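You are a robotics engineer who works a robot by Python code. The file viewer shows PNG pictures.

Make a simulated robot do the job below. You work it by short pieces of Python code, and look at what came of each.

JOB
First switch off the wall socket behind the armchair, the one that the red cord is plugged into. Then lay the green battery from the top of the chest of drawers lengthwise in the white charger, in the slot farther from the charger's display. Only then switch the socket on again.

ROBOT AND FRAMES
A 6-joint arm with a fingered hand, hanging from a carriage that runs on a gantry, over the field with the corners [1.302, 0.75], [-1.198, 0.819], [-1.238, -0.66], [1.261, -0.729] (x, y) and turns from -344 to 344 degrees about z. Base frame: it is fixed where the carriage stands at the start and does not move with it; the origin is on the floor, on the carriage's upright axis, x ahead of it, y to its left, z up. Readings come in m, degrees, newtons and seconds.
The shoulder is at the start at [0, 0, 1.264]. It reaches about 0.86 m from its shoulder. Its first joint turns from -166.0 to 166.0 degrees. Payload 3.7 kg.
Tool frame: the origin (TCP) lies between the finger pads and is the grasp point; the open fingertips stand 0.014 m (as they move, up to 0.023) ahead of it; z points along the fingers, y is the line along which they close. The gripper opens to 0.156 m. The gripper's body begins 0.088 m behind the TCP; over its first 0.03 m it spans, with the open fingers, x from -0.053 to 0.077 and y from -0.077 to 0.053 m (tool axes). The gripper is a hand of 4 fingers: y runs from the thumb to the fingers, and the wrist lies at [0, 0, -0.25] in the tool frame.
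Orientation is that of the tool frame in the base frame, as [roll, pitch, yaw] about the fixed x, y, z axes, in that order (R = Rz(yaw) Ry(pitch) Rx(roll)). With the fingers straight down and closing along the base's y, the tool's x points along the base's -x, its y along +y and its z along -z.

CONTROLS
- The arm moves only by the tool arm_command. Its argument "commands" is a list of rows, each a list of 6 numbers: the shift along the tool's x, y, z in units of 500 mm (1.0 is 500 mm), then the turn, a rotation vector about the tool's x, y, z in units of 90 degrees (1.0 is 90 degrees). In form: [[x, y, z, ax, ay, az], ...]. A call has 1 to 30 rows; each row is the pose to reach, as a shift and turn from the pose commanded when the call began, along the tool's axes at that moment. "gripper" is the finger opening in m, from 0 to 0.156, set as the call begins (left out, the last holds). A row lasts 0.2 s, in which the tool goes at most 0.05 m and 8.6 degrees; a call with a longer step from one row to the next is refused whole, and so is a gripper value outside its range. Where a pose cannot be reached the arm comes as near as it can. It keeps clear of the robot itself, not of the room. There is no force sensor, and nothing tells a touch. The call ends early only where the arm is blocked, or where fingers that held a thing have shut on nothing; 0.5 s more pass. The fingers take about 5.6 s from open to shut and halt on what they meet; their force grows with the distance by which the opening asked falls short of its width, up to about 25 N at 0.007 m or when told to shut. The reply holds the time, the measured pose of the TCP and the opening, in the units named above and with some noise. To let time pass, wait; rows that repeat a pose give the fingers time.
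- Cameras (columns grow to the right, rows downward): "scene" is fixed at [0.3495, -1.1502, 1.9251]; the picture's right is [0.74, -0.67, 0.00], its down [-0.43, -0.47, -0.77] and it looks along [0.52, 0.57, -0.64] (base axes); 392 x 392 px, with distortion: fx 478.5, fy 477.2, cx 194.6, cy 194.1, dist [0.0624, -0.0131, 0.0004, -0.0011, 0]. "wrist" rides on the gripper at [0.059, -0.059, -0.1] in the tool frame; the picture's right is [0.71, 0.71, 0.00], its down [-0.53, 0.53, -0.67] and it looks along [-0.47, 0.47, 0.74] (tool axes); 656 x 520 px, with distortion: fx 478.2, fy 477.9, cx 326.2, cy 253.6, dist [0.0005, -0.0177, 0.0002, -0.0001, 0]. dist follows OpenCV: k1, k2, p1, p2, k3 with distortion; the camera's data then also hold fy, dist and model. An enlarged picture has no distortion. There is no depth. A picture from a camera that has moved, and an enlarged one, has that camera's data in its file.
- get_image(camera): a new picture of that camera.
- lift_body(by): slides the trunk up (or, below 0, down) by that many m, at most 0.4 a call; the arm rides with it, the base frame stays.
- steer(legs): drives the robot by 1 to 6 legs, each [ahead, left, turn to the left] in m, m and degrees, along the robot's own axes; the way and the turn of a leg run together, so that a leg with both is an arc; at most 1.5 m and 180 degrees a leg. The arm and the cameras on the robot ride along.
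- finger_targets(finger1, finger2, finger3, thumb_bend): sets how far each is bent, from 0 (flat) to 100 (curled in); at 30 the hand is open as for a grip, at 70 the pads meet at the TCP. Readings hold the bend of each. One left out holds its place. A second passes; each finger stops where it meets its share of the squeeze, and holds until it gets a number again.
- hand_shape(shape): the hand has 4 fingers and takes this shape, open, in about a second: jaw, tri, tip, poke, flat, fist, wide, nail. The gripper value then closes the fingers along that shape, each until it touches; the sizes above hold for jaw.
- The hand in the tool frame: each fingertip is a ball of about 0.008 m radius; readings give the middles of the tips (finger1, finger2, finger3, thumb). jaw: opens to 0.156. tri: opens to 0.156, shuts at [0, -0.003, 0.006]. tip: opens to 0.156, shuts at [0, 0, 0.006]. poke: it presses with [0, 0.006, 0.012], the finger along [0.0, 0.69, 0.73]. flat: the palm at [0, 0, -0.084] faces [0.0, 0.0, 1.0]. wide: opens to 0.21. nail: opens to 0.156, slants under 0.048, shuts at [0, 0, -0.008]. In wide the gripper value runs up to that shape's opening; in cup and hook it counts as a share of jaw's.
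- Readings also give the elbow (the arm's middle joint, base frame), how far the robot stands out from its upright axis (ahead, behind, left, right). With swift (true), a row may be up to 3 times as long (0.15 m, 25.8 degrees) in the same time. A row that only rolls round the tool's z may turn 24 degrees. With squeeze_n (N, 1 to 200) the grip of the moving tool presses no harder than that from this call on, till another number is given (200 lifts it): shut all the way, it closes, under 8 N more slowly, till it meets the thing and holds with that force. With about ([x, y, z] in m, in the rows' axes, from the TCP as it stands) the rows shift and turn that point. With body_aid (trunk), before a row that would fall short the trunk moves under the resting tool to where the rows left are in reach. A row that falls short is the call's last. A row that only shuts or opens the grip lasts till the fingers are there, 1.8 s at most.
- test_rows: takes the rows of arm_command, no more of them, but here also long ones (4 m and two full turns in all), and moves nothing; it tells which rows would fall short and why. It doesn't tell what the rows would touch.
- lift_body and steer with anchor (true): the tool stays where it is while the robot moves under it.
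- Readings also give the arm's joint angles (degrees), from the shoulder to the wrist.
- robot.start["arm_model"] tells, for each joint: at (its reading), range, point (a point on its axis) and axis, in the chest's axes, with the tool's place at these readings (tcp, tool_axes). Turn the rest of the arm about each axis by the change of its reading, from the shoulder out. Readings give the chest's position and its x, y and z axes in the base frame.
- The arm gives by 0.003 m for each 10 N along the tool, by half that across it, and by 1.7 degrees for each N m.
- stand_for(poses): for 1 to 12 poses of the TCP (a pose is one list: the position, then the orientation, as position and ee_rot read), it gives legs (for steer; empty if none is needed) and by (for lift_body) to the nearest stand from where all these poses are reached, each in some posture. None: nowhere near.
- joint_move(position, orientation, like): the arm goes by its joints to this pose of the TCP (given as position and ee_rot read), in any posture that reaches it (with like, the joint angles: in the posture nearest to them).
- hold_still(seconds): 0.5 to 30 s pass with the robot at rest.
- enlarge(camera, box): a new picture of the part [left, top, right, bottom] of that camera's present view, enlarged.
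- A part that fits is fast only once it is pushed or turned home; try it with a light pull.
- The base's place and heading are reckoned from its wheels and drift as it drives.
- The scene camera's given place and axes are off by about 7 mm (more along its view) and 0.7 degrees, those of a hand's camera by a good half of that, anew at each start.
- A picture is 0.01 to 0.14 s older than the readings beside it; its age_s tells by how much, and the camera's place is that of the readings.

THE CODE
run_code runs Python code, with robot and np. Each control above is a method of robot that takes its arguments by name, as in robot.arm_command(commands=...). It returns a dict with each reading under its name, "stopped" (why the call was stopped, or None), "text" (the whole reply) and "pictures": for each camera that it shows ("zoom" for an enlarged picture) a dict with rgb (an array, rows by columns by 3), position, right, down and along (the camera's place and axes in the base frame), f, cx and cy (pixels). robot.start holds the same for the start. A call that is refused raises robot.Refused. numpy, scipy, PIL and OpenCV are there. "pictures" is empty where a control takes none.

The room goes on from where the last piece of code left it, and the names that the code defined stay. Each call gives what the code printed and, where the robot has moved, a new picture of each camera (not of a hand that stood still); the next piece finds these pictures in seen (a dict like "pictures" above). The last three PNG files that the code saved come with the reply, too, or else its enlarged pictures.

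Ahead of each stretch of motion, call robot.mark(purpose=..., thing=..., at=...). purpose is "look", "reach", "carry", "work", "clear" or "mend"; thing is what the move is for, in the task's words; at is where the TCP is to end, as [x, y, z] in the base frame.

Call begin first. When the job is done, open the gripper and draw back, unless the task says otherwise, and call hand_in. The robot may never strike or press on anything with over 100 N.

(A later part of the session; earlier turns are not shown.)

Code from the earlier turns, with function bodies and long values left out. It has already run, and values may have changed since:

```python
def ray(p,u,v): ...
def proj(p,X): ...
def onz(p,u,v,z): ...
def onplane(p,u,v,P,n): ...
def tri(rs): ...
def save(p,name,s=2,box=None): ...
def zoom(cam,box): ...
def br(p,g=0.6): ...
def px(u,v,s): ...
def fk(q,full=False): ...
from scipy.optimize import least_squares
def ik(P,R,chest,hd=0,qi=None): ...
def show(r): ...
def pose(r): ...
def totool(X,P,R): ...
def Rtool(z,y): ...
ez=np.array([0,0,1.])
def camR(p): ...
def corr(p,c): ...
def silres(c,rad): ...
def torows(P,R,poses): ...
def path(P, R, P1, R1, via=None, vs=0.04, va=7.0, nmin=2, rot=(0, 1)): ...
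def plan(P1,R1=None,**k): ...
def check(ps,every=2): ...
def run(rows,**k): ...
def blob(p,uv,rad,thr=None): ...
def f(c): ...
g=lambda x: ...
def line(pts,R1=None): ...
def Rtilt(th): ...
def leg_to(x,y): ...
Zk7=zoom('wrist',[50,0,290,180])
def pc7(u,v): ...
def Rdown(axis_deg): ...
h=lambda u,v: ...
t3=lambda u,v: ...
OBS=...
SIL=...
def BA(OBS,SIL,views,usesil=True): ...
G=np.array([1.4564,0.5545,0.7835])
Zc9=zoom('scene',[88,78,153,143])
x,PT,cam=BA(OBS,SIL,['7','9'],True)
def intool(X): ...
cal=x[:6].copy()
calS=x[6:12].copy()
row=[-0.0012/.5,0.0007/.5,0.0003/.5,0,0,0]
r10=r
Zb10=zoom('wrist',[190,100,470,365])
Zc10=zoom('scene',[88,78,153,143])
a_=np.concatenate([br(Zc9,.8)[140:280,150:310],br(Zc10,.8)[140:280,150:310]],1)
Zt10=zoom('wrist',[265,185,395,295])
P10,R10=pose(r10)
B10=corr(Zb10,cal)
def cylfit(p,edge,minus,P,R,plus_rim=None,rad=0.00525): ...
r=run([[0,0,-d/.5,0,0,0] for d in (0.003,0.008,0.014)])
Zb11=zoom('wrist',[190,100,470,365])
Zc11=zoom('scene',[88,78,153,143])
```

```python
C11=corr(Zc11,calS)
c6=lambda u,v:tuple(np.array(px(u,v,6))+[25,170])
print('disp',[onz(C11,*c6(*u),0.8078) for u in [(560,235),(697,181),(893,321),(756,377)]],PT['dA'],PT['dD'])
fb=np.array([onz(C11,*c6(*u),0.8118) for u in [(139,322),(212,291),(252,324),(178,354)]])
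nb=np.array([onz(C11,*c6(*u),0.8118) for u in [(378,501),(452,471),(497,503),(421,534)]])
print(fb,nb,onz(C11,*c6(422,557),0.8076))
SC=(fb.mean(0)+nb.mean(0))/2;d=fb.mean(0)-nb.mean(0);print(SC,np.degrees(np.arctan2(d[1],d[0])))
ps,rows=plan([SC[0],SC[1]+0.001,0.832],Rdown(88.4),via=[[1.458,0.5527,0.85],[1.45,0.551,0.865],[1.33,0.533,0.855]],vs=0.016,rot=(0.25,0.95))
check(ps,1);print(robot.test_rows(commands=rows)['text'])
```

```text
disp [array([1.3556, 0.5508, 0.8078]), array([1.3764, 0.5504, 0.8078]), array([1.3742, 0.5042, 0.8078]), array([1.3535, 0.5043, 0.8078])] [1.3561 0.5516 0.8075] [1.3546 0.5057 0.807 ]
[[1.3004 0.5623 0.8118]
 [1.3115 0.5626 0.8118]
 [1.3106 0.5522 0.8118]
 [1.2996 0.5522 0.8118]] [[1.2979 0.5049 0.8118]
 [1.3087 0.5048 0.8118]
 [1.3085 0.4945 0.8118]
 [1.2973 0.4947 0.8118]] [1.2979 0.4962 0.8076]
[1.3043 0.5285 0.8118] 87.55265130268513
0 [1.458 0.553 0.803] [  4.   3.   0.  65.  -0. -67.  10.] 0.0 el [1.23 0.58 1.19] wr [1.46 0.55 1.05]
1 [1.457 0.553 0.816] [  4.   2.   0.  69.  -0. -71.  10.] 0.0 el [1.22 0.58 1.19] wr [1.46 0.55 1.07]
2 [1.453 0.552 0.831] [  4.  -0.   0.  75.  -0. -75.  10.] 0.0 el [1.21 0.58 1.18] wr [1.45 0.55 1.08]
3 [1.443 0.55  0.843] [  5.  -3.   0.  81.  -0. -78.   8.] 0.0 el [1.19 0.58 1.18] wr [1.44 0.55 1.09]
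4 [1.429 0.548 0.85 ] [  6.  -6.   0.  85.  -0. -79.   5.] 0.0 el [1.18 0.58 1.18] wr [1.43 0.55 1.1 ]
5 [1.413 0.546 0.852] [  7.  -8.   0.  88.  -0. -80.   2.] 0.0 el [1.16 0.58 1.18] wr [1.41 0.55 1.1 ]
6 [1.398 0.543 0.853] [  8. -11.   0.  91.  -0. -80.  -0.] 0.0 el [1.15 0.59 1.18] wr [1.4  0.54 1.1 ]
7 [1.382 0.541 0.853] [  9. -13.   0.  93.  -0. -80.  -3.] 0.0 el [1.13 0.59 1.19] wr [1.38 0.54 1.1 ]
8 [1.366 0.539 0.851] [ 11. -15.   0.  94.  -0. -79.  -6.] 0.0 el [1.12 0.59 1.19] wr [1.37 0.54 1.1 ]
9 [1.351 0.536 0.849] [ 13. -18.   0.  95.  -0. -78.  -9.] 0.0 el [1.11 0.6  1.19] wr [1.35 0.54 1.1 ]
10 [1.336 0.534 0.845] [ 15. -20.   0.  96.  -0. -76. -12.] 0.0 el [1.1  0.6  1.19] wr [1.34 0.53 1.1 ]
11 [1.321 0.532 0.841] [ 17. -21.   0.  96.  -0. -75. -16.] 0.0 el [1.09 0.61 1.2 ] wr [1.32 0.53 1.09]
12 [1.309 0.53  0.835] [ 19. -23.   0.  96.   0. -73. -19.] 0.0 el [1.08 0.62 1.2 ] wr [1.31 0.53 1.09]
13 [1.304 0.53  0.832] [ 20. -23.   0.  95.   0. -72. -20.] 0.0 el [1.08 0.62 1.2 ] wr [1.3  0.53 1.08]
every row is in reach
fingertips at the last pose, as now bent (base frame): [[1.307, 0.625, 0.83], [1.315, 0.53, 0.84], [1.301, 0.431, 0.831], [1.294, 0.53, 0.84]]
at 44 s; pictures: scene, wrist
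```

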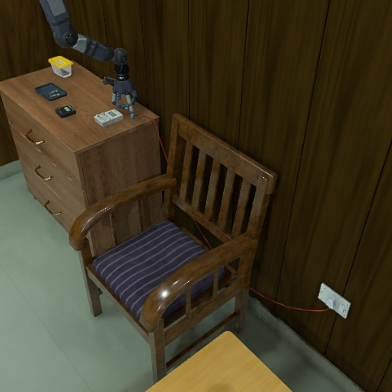

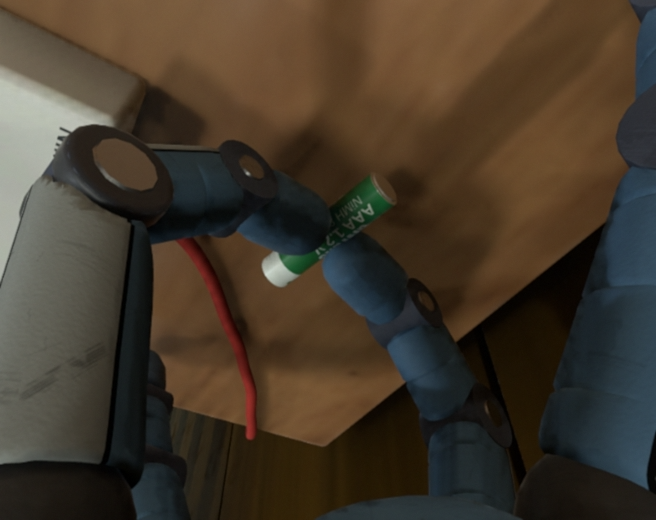

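```python
robot.mark(purpose='carry',thing='green battery',at=[1.305,0.5305,0.808])
ps,rows=plan([1.305,0.5305,0.830],Rdown(88.4),via=[[1.458,0.5527,0.85],[1.45,0.551,0.865],[1.33,0.533,0.855]],vs=0.019,rot=(0.25,0.95))
r=run(rows);r12=r
Zb12=zoom('wrist',[190,70,470,335]);Zc12=zoom('scene',[72,80,137,145])
save(br(Zb12,.8),'a.png',2);save(br(Zc12,.8),'b.png',3)
```

```text
{'stopped': None, 'clock': 46.9, 'position': [1.3046, 0.5314, 0.8311], 'ee_rot': [-180.0, 0.3, 88.4], 'grip_width': 0.0051, 'shape': 'nail', 'bend': [23.0, 74.0, 19.0, 63.0], 'fingertips': [[0.0948, -0.0001, 0.0018], [0.0006, 0.0112, -0.0085], [-0.099, -0.0006, 0.0011], [0.0005, -0.0103, -0.0081]], 'joint angles': [18.5, -22.9, 0.0, 94.4, 1.0, -71.5, -19.8], 'elbow': [1.0779, 0.6178, 1.1982], "joints allow a turn about the tool's z of": [190.0, -150.0], 'trunk travel left (down, up)': [-0.591, 0.088], 'robot x, y, heading': [1.1727, 0.5832, -1.8], 'stands out': [0.316, 0.165, 0.094, 0.157], 'chest position': [1.173, 0.5817, 1.5239]}
at 47 s; pictures: scene, wrist, a.png, b.png
```

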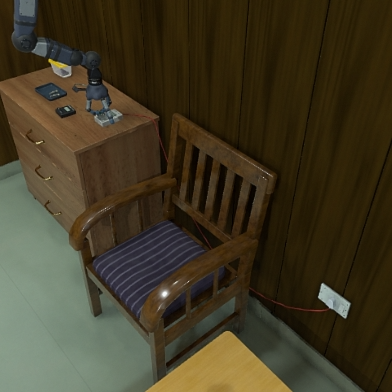

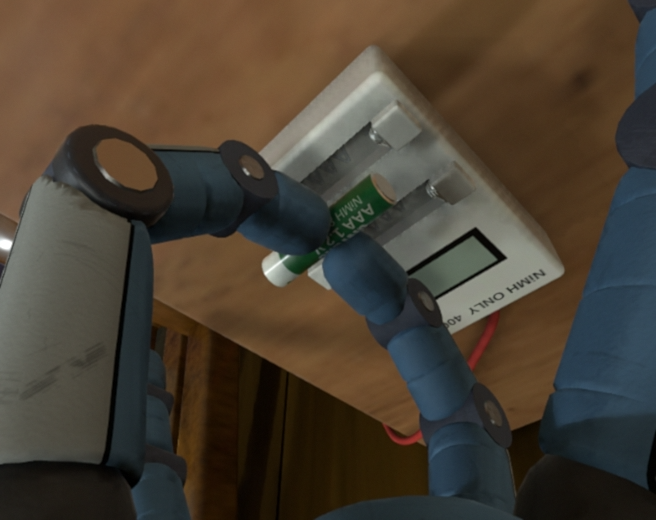

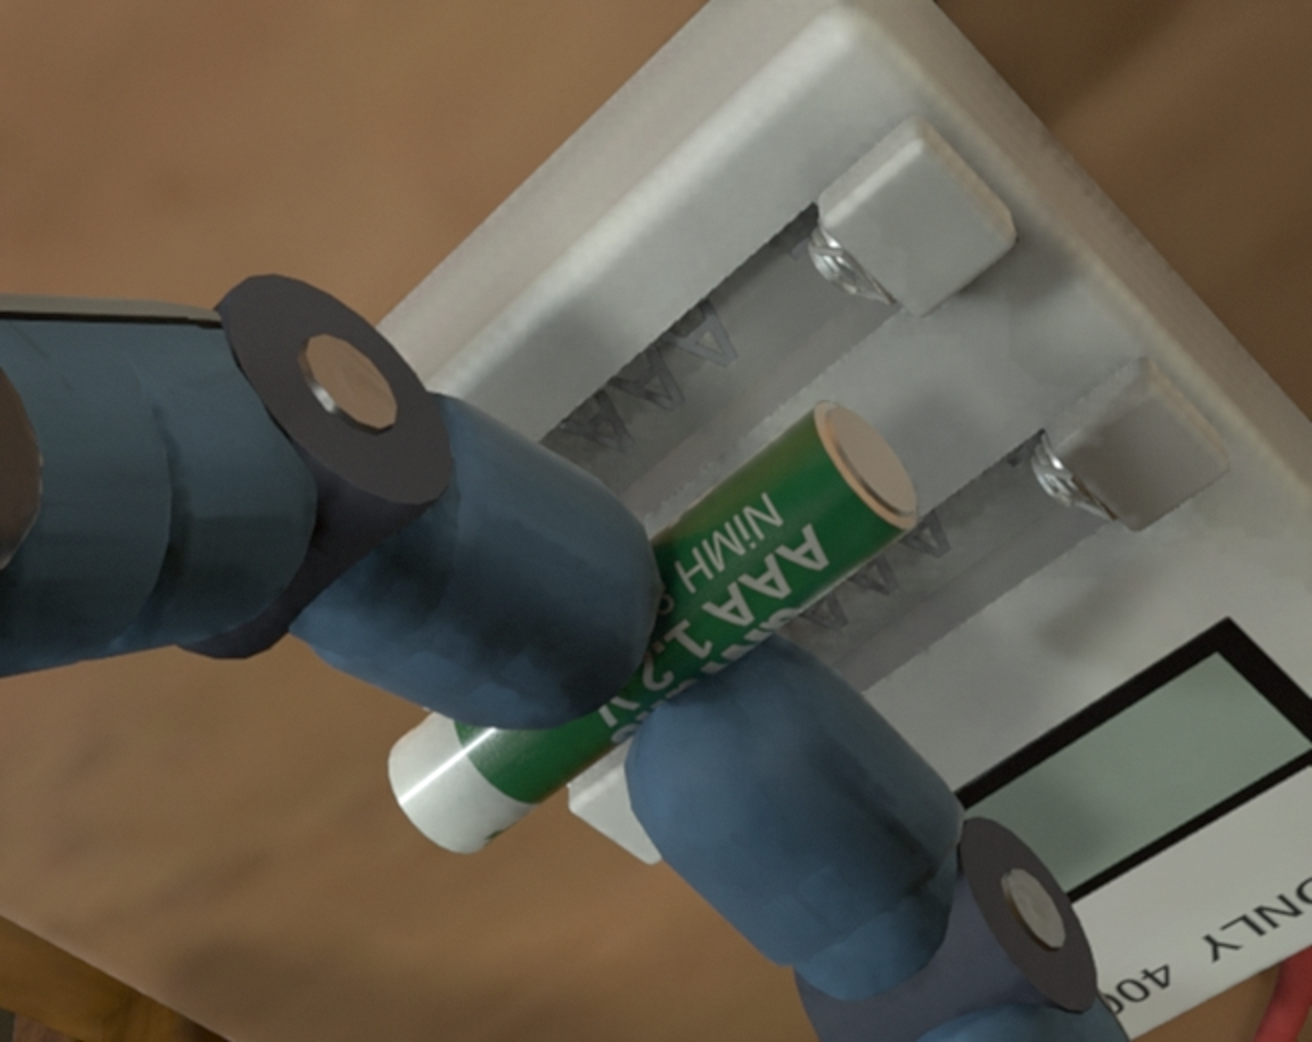

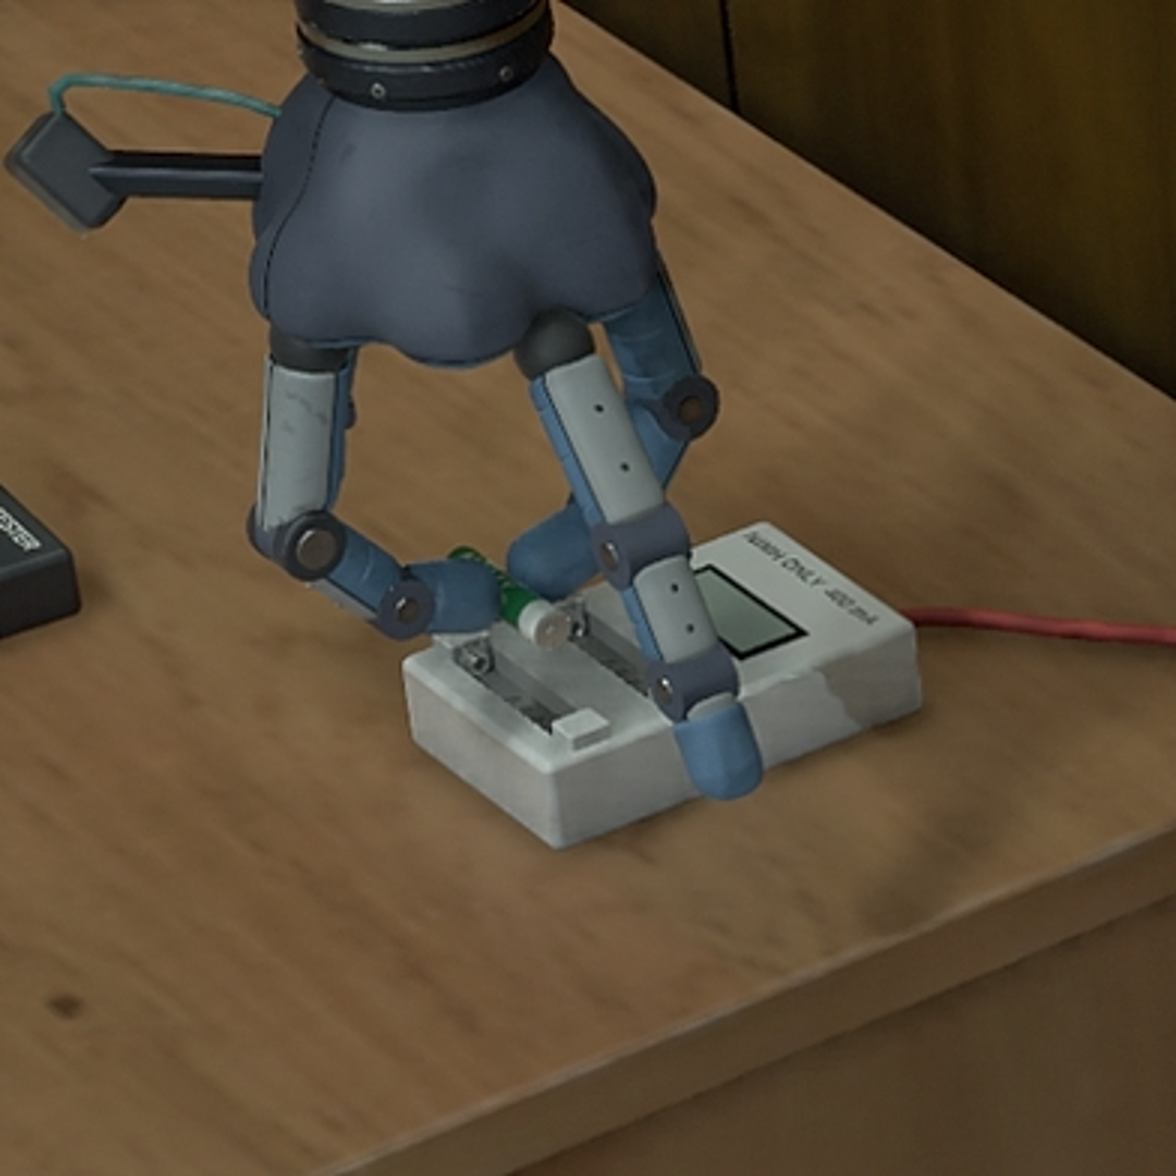

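```python
W12=seen['wrist']
Ze12=zoom('wrist',[320,90,480,220]);Zd12=zoom('wrist',[400,205,580,345])
save(Ze12,'a.png',2);save(Zd12,'b.png',2);save(br(Zc12,.8),'c.png',10,box=(125,170,245,290))
```

```text
at 47 s; pictures: a.png, b.png, c.png
```

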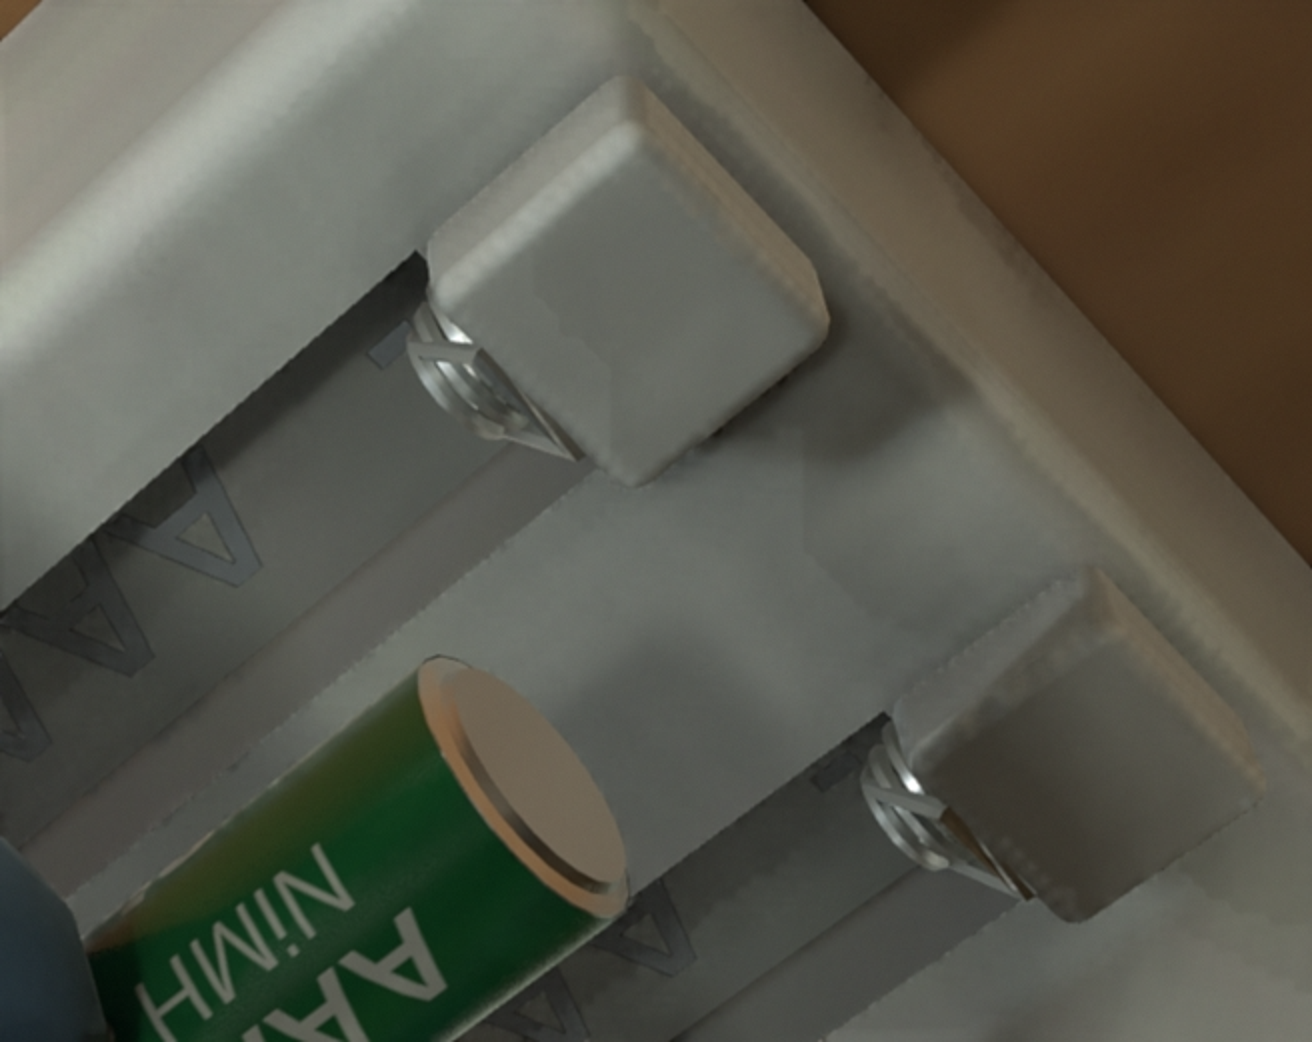

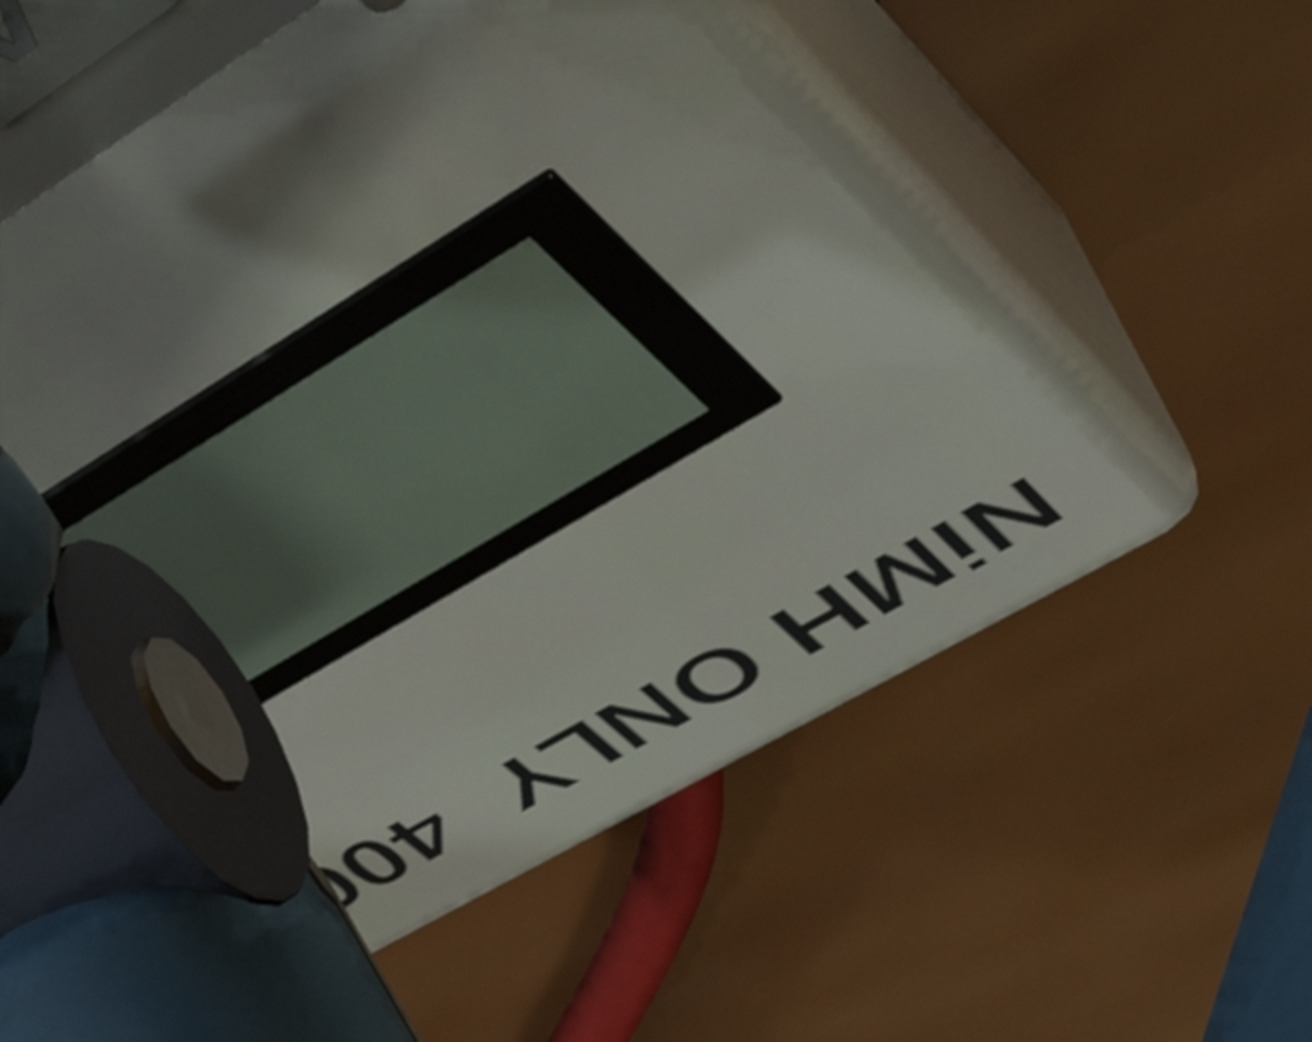

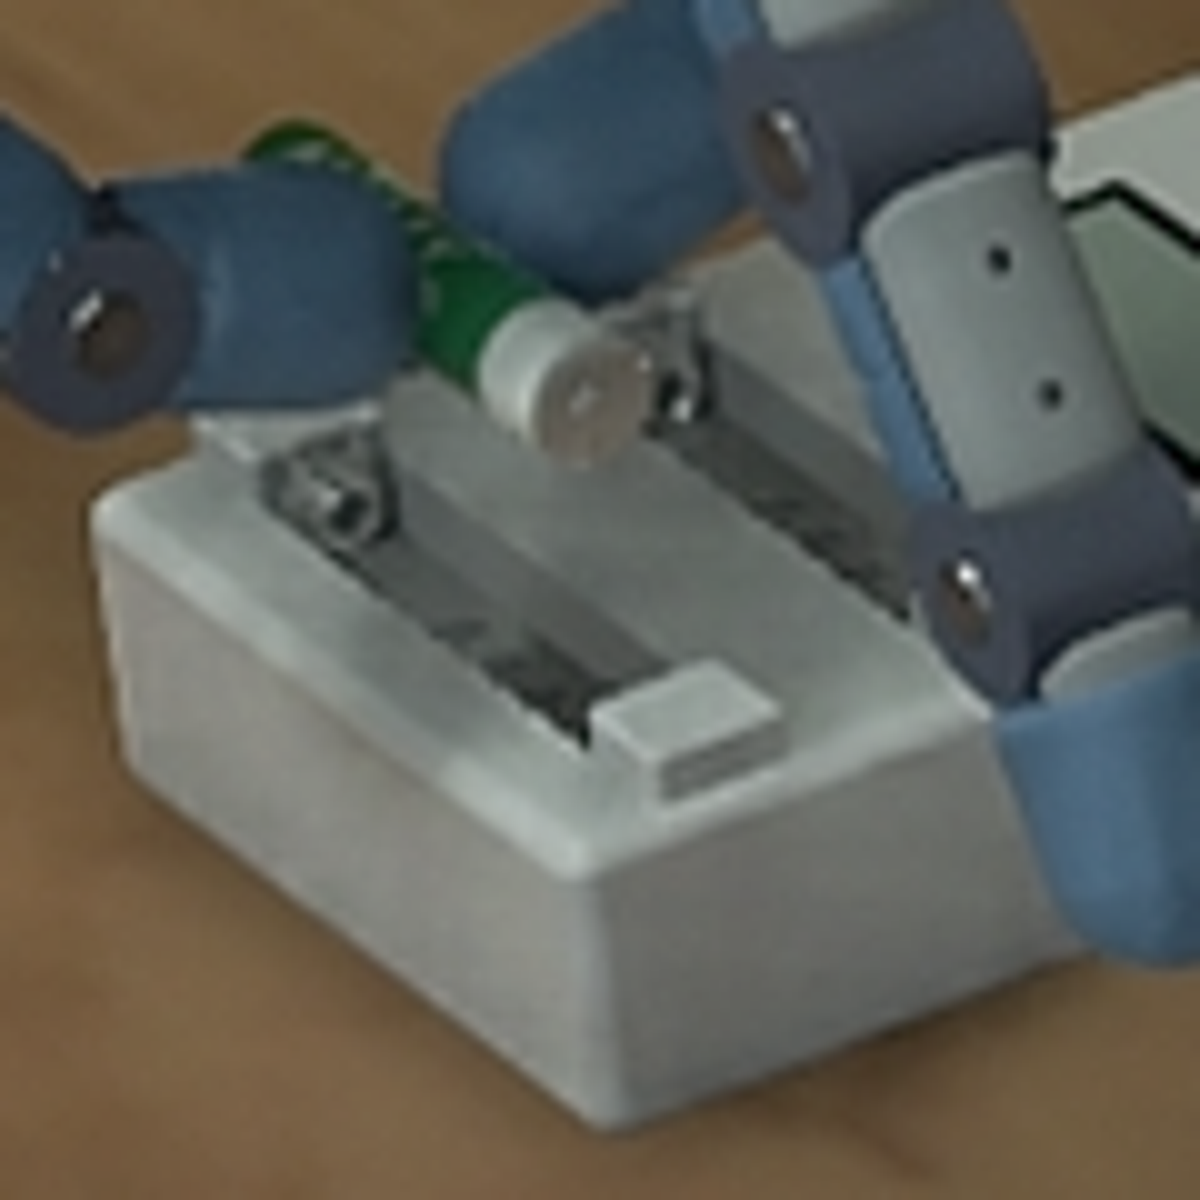

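```python
P12,R12=pose(r12)
c10=lambda u,v:tuple(np.array(px(u,v,10))+[125,170])
for n,uv in dict(dA=(551,169),dB=(783,397),iA=(530,237),iB=(710,409),dot=(977,564)).items(): OBS[n].append(('12',Zd12,h(*uv)))
OBS['Y']=[('7',Zk7,h(860,468)),('12',Zd12,h(509,760))]
OBS['blk1']=[('12',Ze12,h(633,135)),('s',Zc11,c6(139,322))]
OBS['blk2']=[('12',Ze12,h(1114,622)),('s',Zc11,c6(331,250))]
OBS['blk2n']=[('12',Zb12,h(654,864)),('7',Zk7,h(155,405)),('s',Zc11,c6(690,425))]
x,PT,cam=BA(OBS,SIL,['7','9','12'],True)
for n in PT: print(n,PT[n])
E=cam(x,'12',Ze12);B=cam(x,'12',Zb12);C=cam(x,'s',Zc12);C11=cam(x,'s',Zc11);K7=cam(x,'7',Zk7)
ztop=(PT['dot'][2]+PT['Y'][2])/2
e1=[onz(E,*h(417,250),ztop),onz(E,*h(0,610),ztop),onz(B,*h(541,441),ztop)]
e2=[onz(E,*h(596,470),ztop),onz(E,*h(70,890),ztop)]
print('ztop',ztop,'edge1',e1,'edge2',e2)
for a_,b_ in ((e1[0],e1[2]),(e2[0],e2[1]),(PT['dA'],PT['dD']),(PT['dB'],PT['dC'])): print('ang',np.degrees(np.arctan2(*(a_-b_)[[1,0]])))
sa=np.radians(88.2);u_=np.array([np.cos(sa),np.sin(sa),0]);v_=np.array([np.sin(sa),-np.cos(sa),0])
O=(e1[0]+e2[0])/2
def sl(X): X=np.array(X)-O;return (np.array([X@u_,X@v_,X[2]])*1000).round(1)
print('edges',[sl(e) for e in e1+e2]);print('disp',[sl(PT[k]) for k in ('dA','dB','dC','dD','blk1','blk2','blk2n')])
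zb=ztop+0.004
print('near block',[sl(onz(C,*c10(*u),zb)) for u in [(588,708),(712,657),(788,713),(660,762)]])
print('plus plate view7',[sl(onz(K7,*h(*u),z)) for u,z in [((205,318),zb),((222,275),ztop),((160,230),ztop-0.006),((197,255),ztop-0.006),((187,303),ztop+0.003)]])
print('floor edge',sl(onplane(E,*h(300,617),e2[0],v_)))
print('spring',[sl(onplane(E,*h(*u),O+o_*v_,v_)) for u,o_ in [((410,347),-0.0035),((478,353),-0.0035),((490,435),0.0035),((578,457),0.0035)]])
# held battery
edge=[(B,h(*u)) for u in [(812,409),(700,500),(430,717),(905,535),(820,597),(541,801)]]+[(E,h(*u)) for u in [(416,671),(250,805),(88,938),(612,920),(452,1040)]]
def axv(y): return np.array([np.cos(y[3])*np.cos(y[4]),np.sin(y[3])*np.cos(y[4]),np.sin(y[4])])
def fb_(y):
    M=y[:3];a=axv(y);o_=[]
    for p,uv in edge:
        o,d=ray(p,*uv);n=np.cross(d,a);o_.append((abs((M-o)@n)/np.linalg.norm(n)-y[5])/1.5e-4)
    o_+=list((proj(E,M)[0]-h(541,775))/2)
    o_+=list((proj(C,M-0.0432*a)[0]-c10(590,400))/0.7)
    o_+=list((proj(C,M-0.0005*a)[0]-c10(298,183))/1.2)
    # plus rim in the wrist view
    b1=np.cross(a,ez);b1/=np.linalg.norm(b1);b2=np.cross(a,b1);ph=np.linspace(0,2*np.pi,720)
    rim=proj(B,M-0.0432*a+y[5]*(np.outer(np.cos(ph),b1)+np.outer(np.sin(ph),b2)))
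    for uv in [(391,785),(412,825),(450,851)]: o_.append(np.linalg.norm(rim-h(*uv),axis=1).min()/3)
    return o_+[(y[5]-.00525)/.0002]
s=least_squares(fb_,np.r_[1.306,0.552,0.835,sa,0,.00525],x_scale=0.001);y=s.x;print(s.fun.round(1),y[5])
print('minus',sl(y[:3]),'plus',sl(y[:3]-.0445*axv(y)),'ang',np.degrees(y[3:5]),'tcp',sl(P12))
```

```text
cost 10.682493317786761 cal [ 0.0008  0.0046 -0.0061] [-0.1028  0.0593  0.3131] rad 0.008589576022280356 scene [0.0038 0.0133 0.0047] [ 0.247  -0.0165  0.3987]
 view 7 [-0.0001 -0.0002  0.0011] [ 0.0158 -0.018   0.0702]
 view 9 [-0.0004 -0.0006  0.0007] [ 0.0741  0.0281 -0.0498]
 view 12 [-0.0005 -0.0003 -0.0006] [ 0.0705 -0.0092 -0.0494]
dA [1.3563 0.5516 0.8075]
dB [1.377  0.5511 0.8076]
dC [1.3755 0.5053 0.8076]
dD [1.3549 0.5059 0.8072]
iA [1.3586 0.5487 0.8079]
iB [1.3745 0.5483 0.8081]
dot [1.3944 0.5515 0.808 ]
minus [1.4619 0.5746 0.7885]
V [1.4525 0.5526 0.7928]
N [1.4559 0.5706 0.7899]
corner [1.5365 0.4085 0.7833]
nub [1.4503 0.5318 0.7874]
Y [1.3899 0.5254 0.8074]
blk1 [1.3013 0.5631 0.8119]
blk2 [1.3295 0.5625 0.8114]
blk2n [1.3384 0.4967 0.811 ]
ztop 0.8076998352041942 edge1 [array([1.3007, 0.5538, 0.8077]), array([1.2999, 0.5323, 0.8077]), array([1.2999, 0.5242, 0.8077])] edge2 [array([1.3122, 0.5523, 0.8077]), array([1.3111, 0.5244, 0.8077])]
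ang 88.33672843004572
ang 87.6020473443069
ang 88.29923603490066
ang 88.23564883741383
edges [array([ 0.6, -5.8,  0. ]), array([-20.9,  -5.9,   0. ]), array([-29.1,  -5.7,   0. ]), array([-0.6,  5.8,  0. ]), array([-28.4,   5.5,   0. ])]
disp [array([ 0.2, 49.8, -0.2]), array([ 0.3, 70.5, -0.1]), array([-45.6,  70.5,  -0.1]), array([-45.6,  49.9,  -0.5]), array([ 9.9, -5.5,  4.2]), array([10.2, 22.7,  3.7]), array([-55.3,  33.7,   3.3])]
near block [array([-46.8,  -6.1,   4. ]), array([-46.5,   4.9,   4. ]), array([-57.1,   4.8,   4. ]), array([-56.9,  -6.2,   4. ])]
plus plate view7 [array([-45. ,  33.2,   4. ]), array([-42.9,  33.2,   0. ]), array([-45.8,  28.6,  -6. ]), array([-45.9,  31.8,  -6. ]), array([-45.2,  31.7,   3. ])]
floor edge [-15.4   5.8  -6.5]
spring [array([-1.9, -3.5,  1. ]), array([ 1. , -3.5,  5.2]), array([-3.5,  3.5, -3.5]), array([0.1, 3.5, 2.7])]
[ 0.3 -0.1 -0.3  0.3  0.1 -0.7  0.2  0.1 -0.5 -0.1  0.2  0.2  0.1  0.3
  0.4 -0.9  0.2  0.3  0.1  0.1 -0.9] 0.00506864270901811
minus [-1.  -0.7 26.7] plus [-45.5  -0.8  26.8] ang [88.0215 -0.1497] tcp [-21.7  -1.2  23.4]
at 47 s; pictures: none, as the robot has not moved
```

```python
xB=x.copy();camB=cam;cal=x[:6].copy();calS=x[6:12].copy()
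Bat_c=camR(B).T@(y[:3]-B['position']);Ax_c=camR(B).T@axv(y)
D=0.0007*u_+0.0007*v_
robot.mark(purpose='carry',thing='green battery',at=[float(v) for v in P12+D-0.023*ez])
r=run(line([P12+D*k-d*ez for k,d in ((.6,.004),(1,.010),(1,.014),(1,.016))]));r13=r
Zb13=zoom('wrist',[190,70,470,335]);Zc13=zoom('scene',[72,80,137,145])
Ze13=zoom('wrist',[320,125,480,255]);Zd13=zoom('wrist',[410,240,590,380])
save(Ze13,'a.png',2);save(Zd13,'b.png',2);save(br(Zc13,.8),'c.png',10,box=(125,170,245,290))
```

```text
{'stopped': None, 'clock': 48.2, 'position': [1.3071, 0.5319, 0.8137], 'ee_rot': [179.8, -0.1, 88.5], 'grip_width': 0.0051, 'shape': 'nail', 'bend': [23.0, 74.0, 19.0, 63.0], 'fingertips': [[0.0948, -0.0001, 0.0018], [0.0006, 0.0112, -0.0085], [-0.099, -0.0006, 0.0011], [0.0005, -0.0103, -0.0081]], 'joint angles': [19.4, -21.5, 0.0, 89.7, -0.3, -68.1, -19.5], 'elbow': [1.0873, 0.6165, 1.195], "joints allow a turn about the tool's z of": [190.0, -150.0], 'trunk travel left (down, up)': [-0.591, 0.088], 'robot x, y, heading': [1.1727, 0.5832, -1.8], 'stands out': [0.316, 0.159, 0.094, 0.156], 'chest position': [1.173, 0.5817, 1.5239]}
at 48 s; pictures: scene, wrist, a.png, b.png, c.png
```

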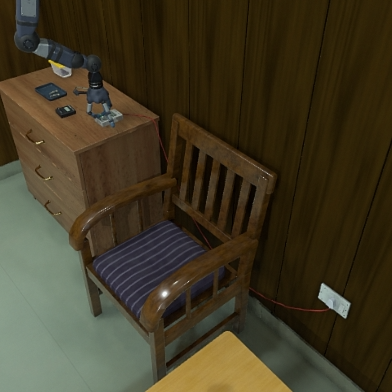

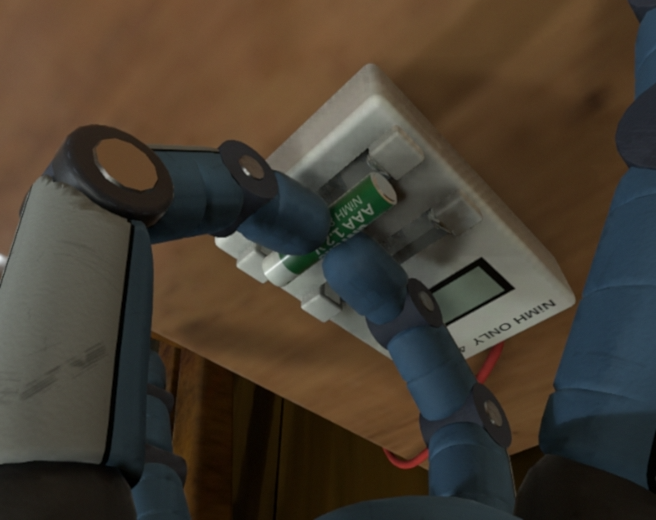

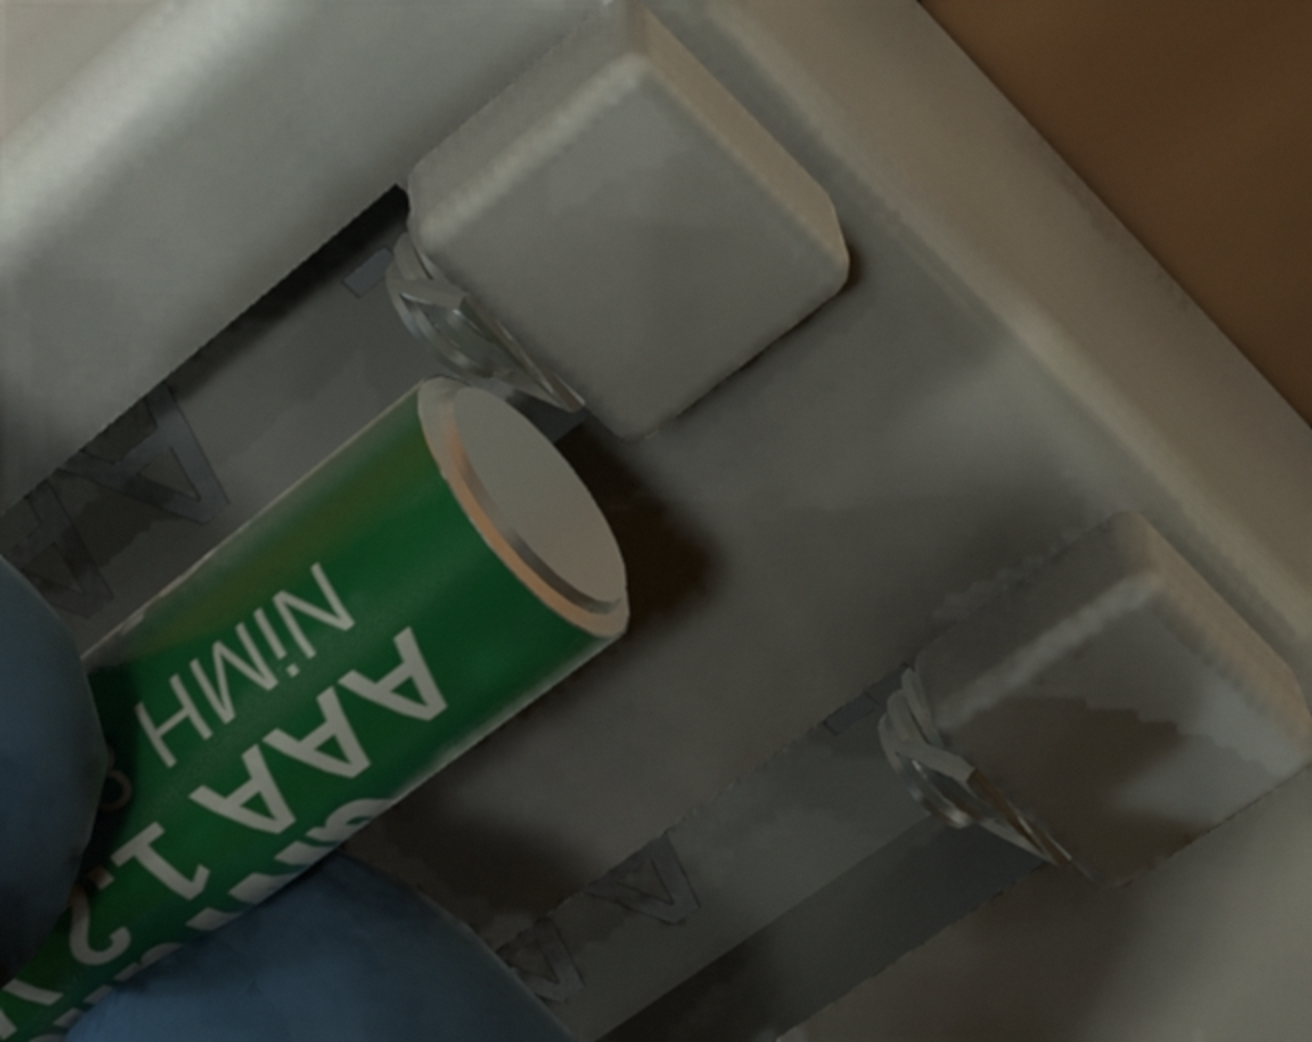

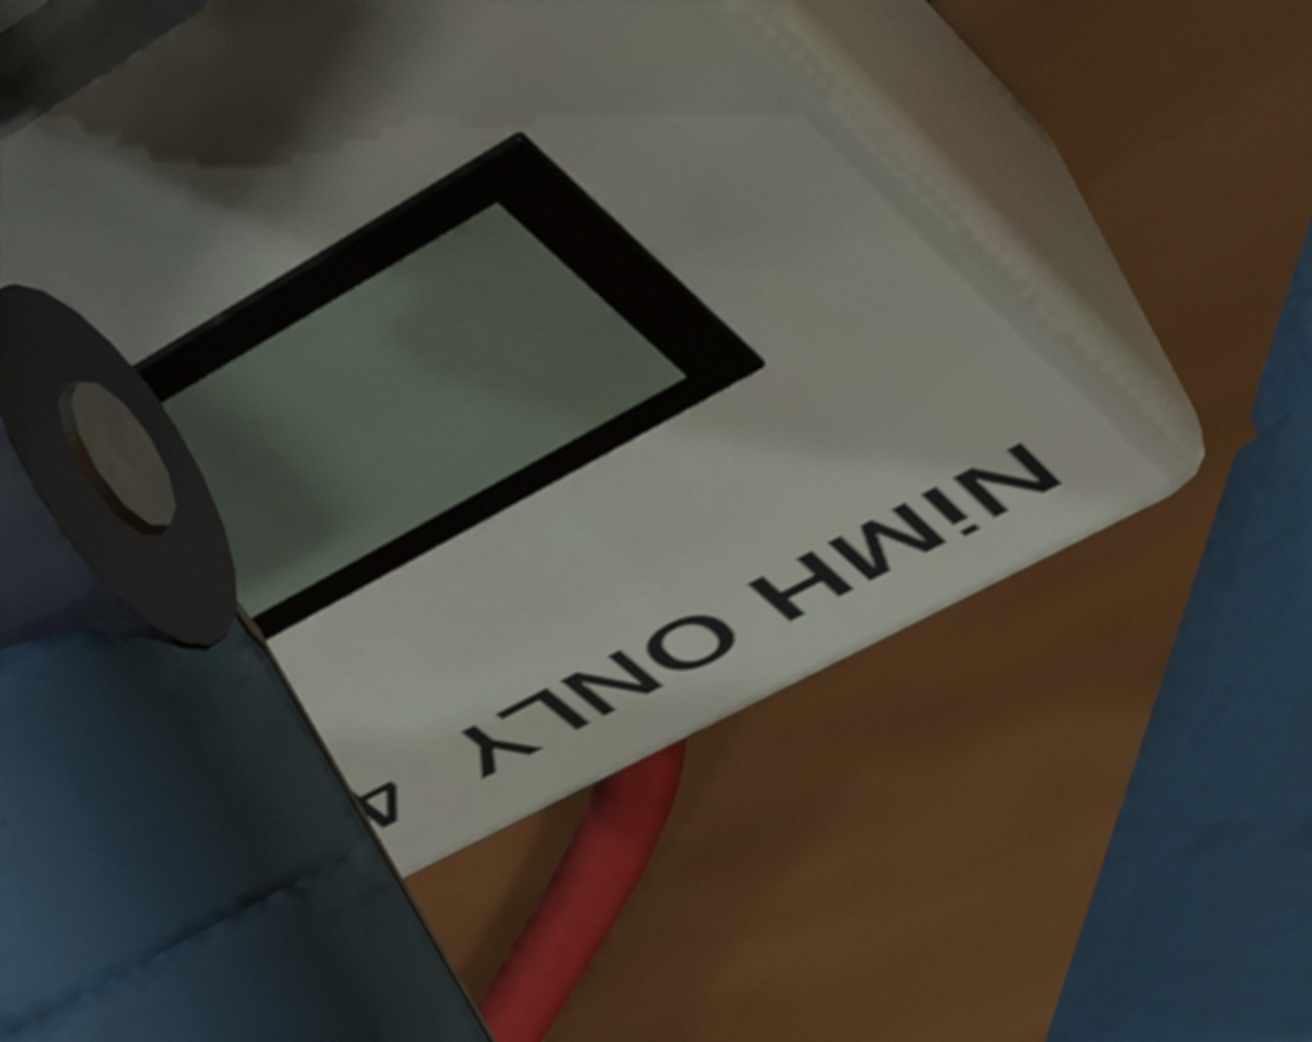

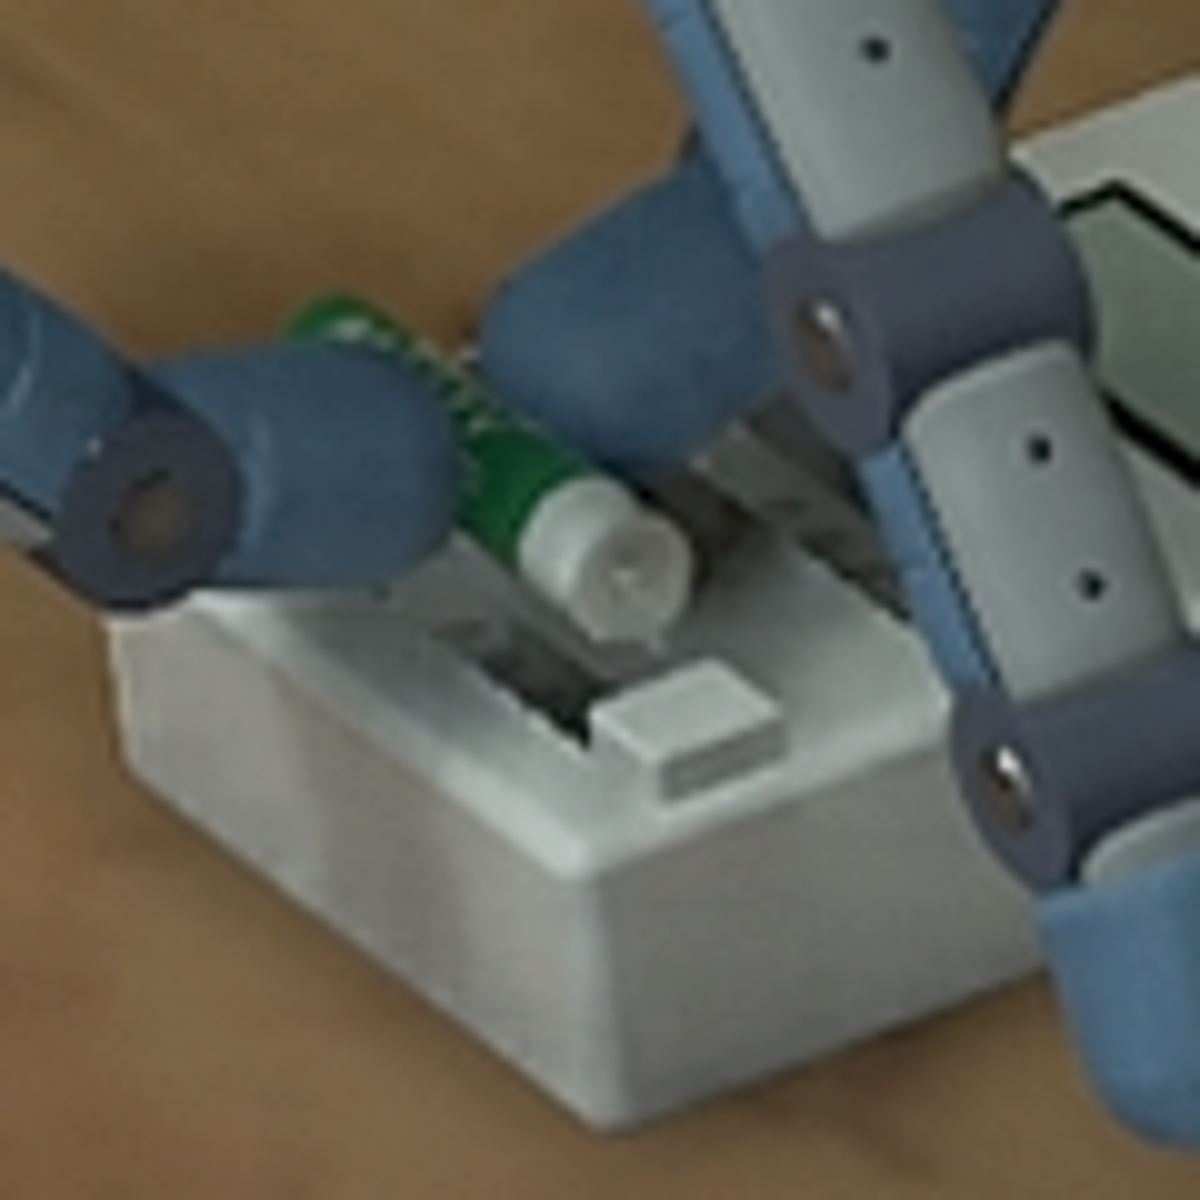

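```python
W13=seen['wrist'];P13,R13=pose(r13)
PT['e1']=e1[0]
PT['dash']=onz(E,*h(367,352),ztop-0.0065);PT['Aap']=onz(E,*h(262,568),ztop-0.0065)
def pnp(obs):
    def f(c): return np.r_[np.concatenate([(proj(corr(corr(p,cal),c),PT[n])[0]-uv)/p['f']/0.0005 for n,p,uv in obs]),c[:3]/.002,c[3:]/np.radians(.2)]
    s=least_squares(f,np.zeros(6),x_scale=.001);print('pnp',s.x[:3],np.degrees(s.x[3:]),s.fun.round(1));return s.x
c13=pnp([('dA',Zd13,h(522,132)),('dB',Zd13,h(765,363)),('iA',Zd13,h(497,202)),('iB',Zd13,h(687,377)),('dot',Zd13,h(970,528)),('Y',Zd13,h(467,728)),('e1',Ze13,h(397,184)),('dash',Ze13,h(343,279)),('Aap',Ze13,h(229,503))])
E13=corr(corr(Ze13,cal),c13)
M=E13['position']+camR(E13)@Bat_c;A=camR(E13)@Ax_c
print('minus',sl(M),'nub',sl(M-.0445*A),'tcp',sl(P13))
print('scene check',(proj(corr(Zc13,calS),M-.0432*A)[0]-[125,170]+.5)*10-.5,'seen (630,575)')
Zp13=zoom('wrist',[215,215,375,345]);save(br(Zp13,.8),'a.png',2)
```

```text
pnp [0.0009 0.0006 0.0013] [0.0535 0.0325 0.0254] [-0.8  1.   0.4 -0.4  0.3  0.   0.4 -0.5 -0.7  1.2  0.6 -1.2  0.3 -0.6
 -0.3 -0.2 -0.1  0.7  0.4  0.3  0.7  0.3  0.2  0.1]
minus [-0.1  0.8 10.6] nub [-44.6   0.8  10.4] tcp [-21.1   1.3   6. ]
scene check [633.0473 584.6552] seen (630,575)
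at 48 s; pictures: a.png
```

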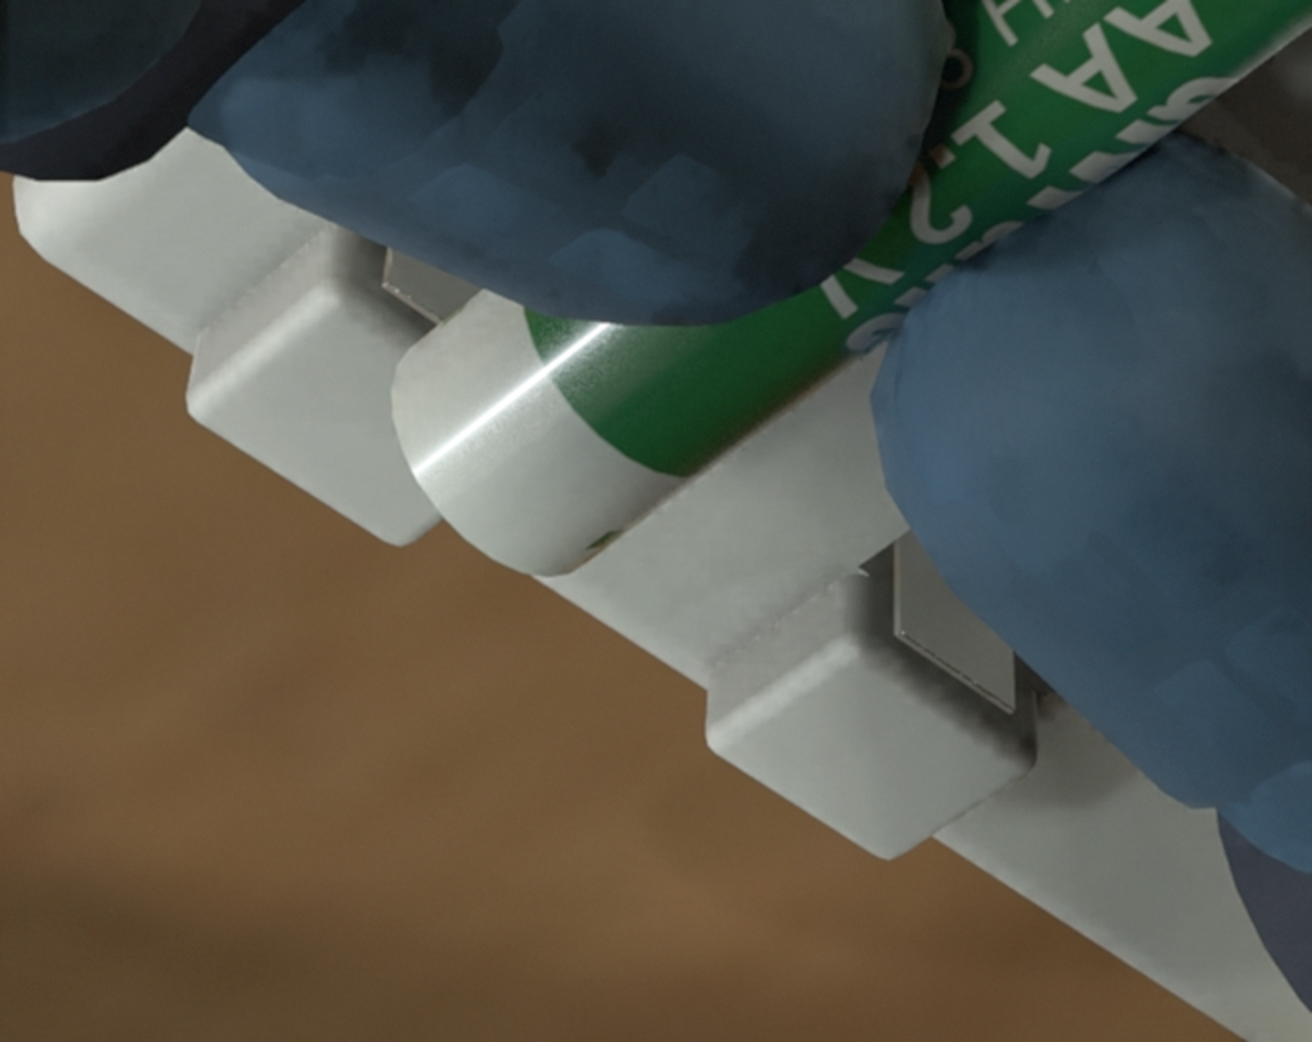

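```python
Pp=corr(corr(Zp13,cal),c13)
print('plus wall',sl(onz(Pp,*h(858,570),ztop)),sl(onz(Pp,*h(1040,693),ztop)),'plate top',[sl(onz(Pp,*h(*u),ztop+.003)) for u in [(897,637),(1014,712),(384,286)]])
PT['w2']=onz(Pp,*h(858,570),ztop)
D=-0.0004*u_-0.0006*v_
robot.mark(purpose='carry',thing='green battery',at=[float(v) for v in P13+D-0.007*ez])
r=run(line([P13+D*k-d*ez for k,d in ((1,.002),(1,.004),(1,.0057),(1,.007))]));r14=r
Zb14=zoom('wrist',[220,120,460,340]);Zc14=zoom('scene',[72,80,137,145])
Ze14=zoom('wrist',[320,125,480,255]);Zd14=zoom('wrist',[410,250,590,390])
save(br(Zb14,.8),'a.png',2);save(br(Ze14,.8),'b.png',2);save(br(Zc14,.8),'c.png',10,box=(125,170,245,290))
```

```text
plus wall [-45.7  22.2   0. ] [-45.6  33.3   0. ] plate top [array([-45.2,  24. ,   3. ]), array([-45. ,  30.9,   3. ]), array([-45.1,  -3.8,   3. ])]
{'stopped': None, 'clock': 49.2, 'position': [1.3046, 0.5301, 0.8059], 'ee_rot': [179.7, -0.1, 88.4], 'grip_width': 0.0052, 'shape': 'nail', 'bend': [23.0, 74.0, 19.0, 63.0], 'fingertips': [[0.0948, -0.0001, 0.0018], [0.0006, 0.0112, -0.0085], [-0.099, -0.0006, 0.0011], [0.0005, -0.0103, -0.0081]], 'joint angles': [19.7, -21.1, 0.0, 87.7, -0.3, -66.4, -19.9], 'elbow': [1.0901, 0.6155, 1.1968], "joints allow a turn about the tool's z of": [190.0, -150.0], 'trunk travel left (down, up)': [-0.591, 0.088], 'robot x, y, heading': [1.1727, 0.5832, -1.8], 'stands out': [0.316, 0.157, 0.094, 0.156], 'chest position': [1.173, 0.5817, 1.5239]}
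at 49 s; pictures: scene, wrist, a.png, b.png, c.png
```

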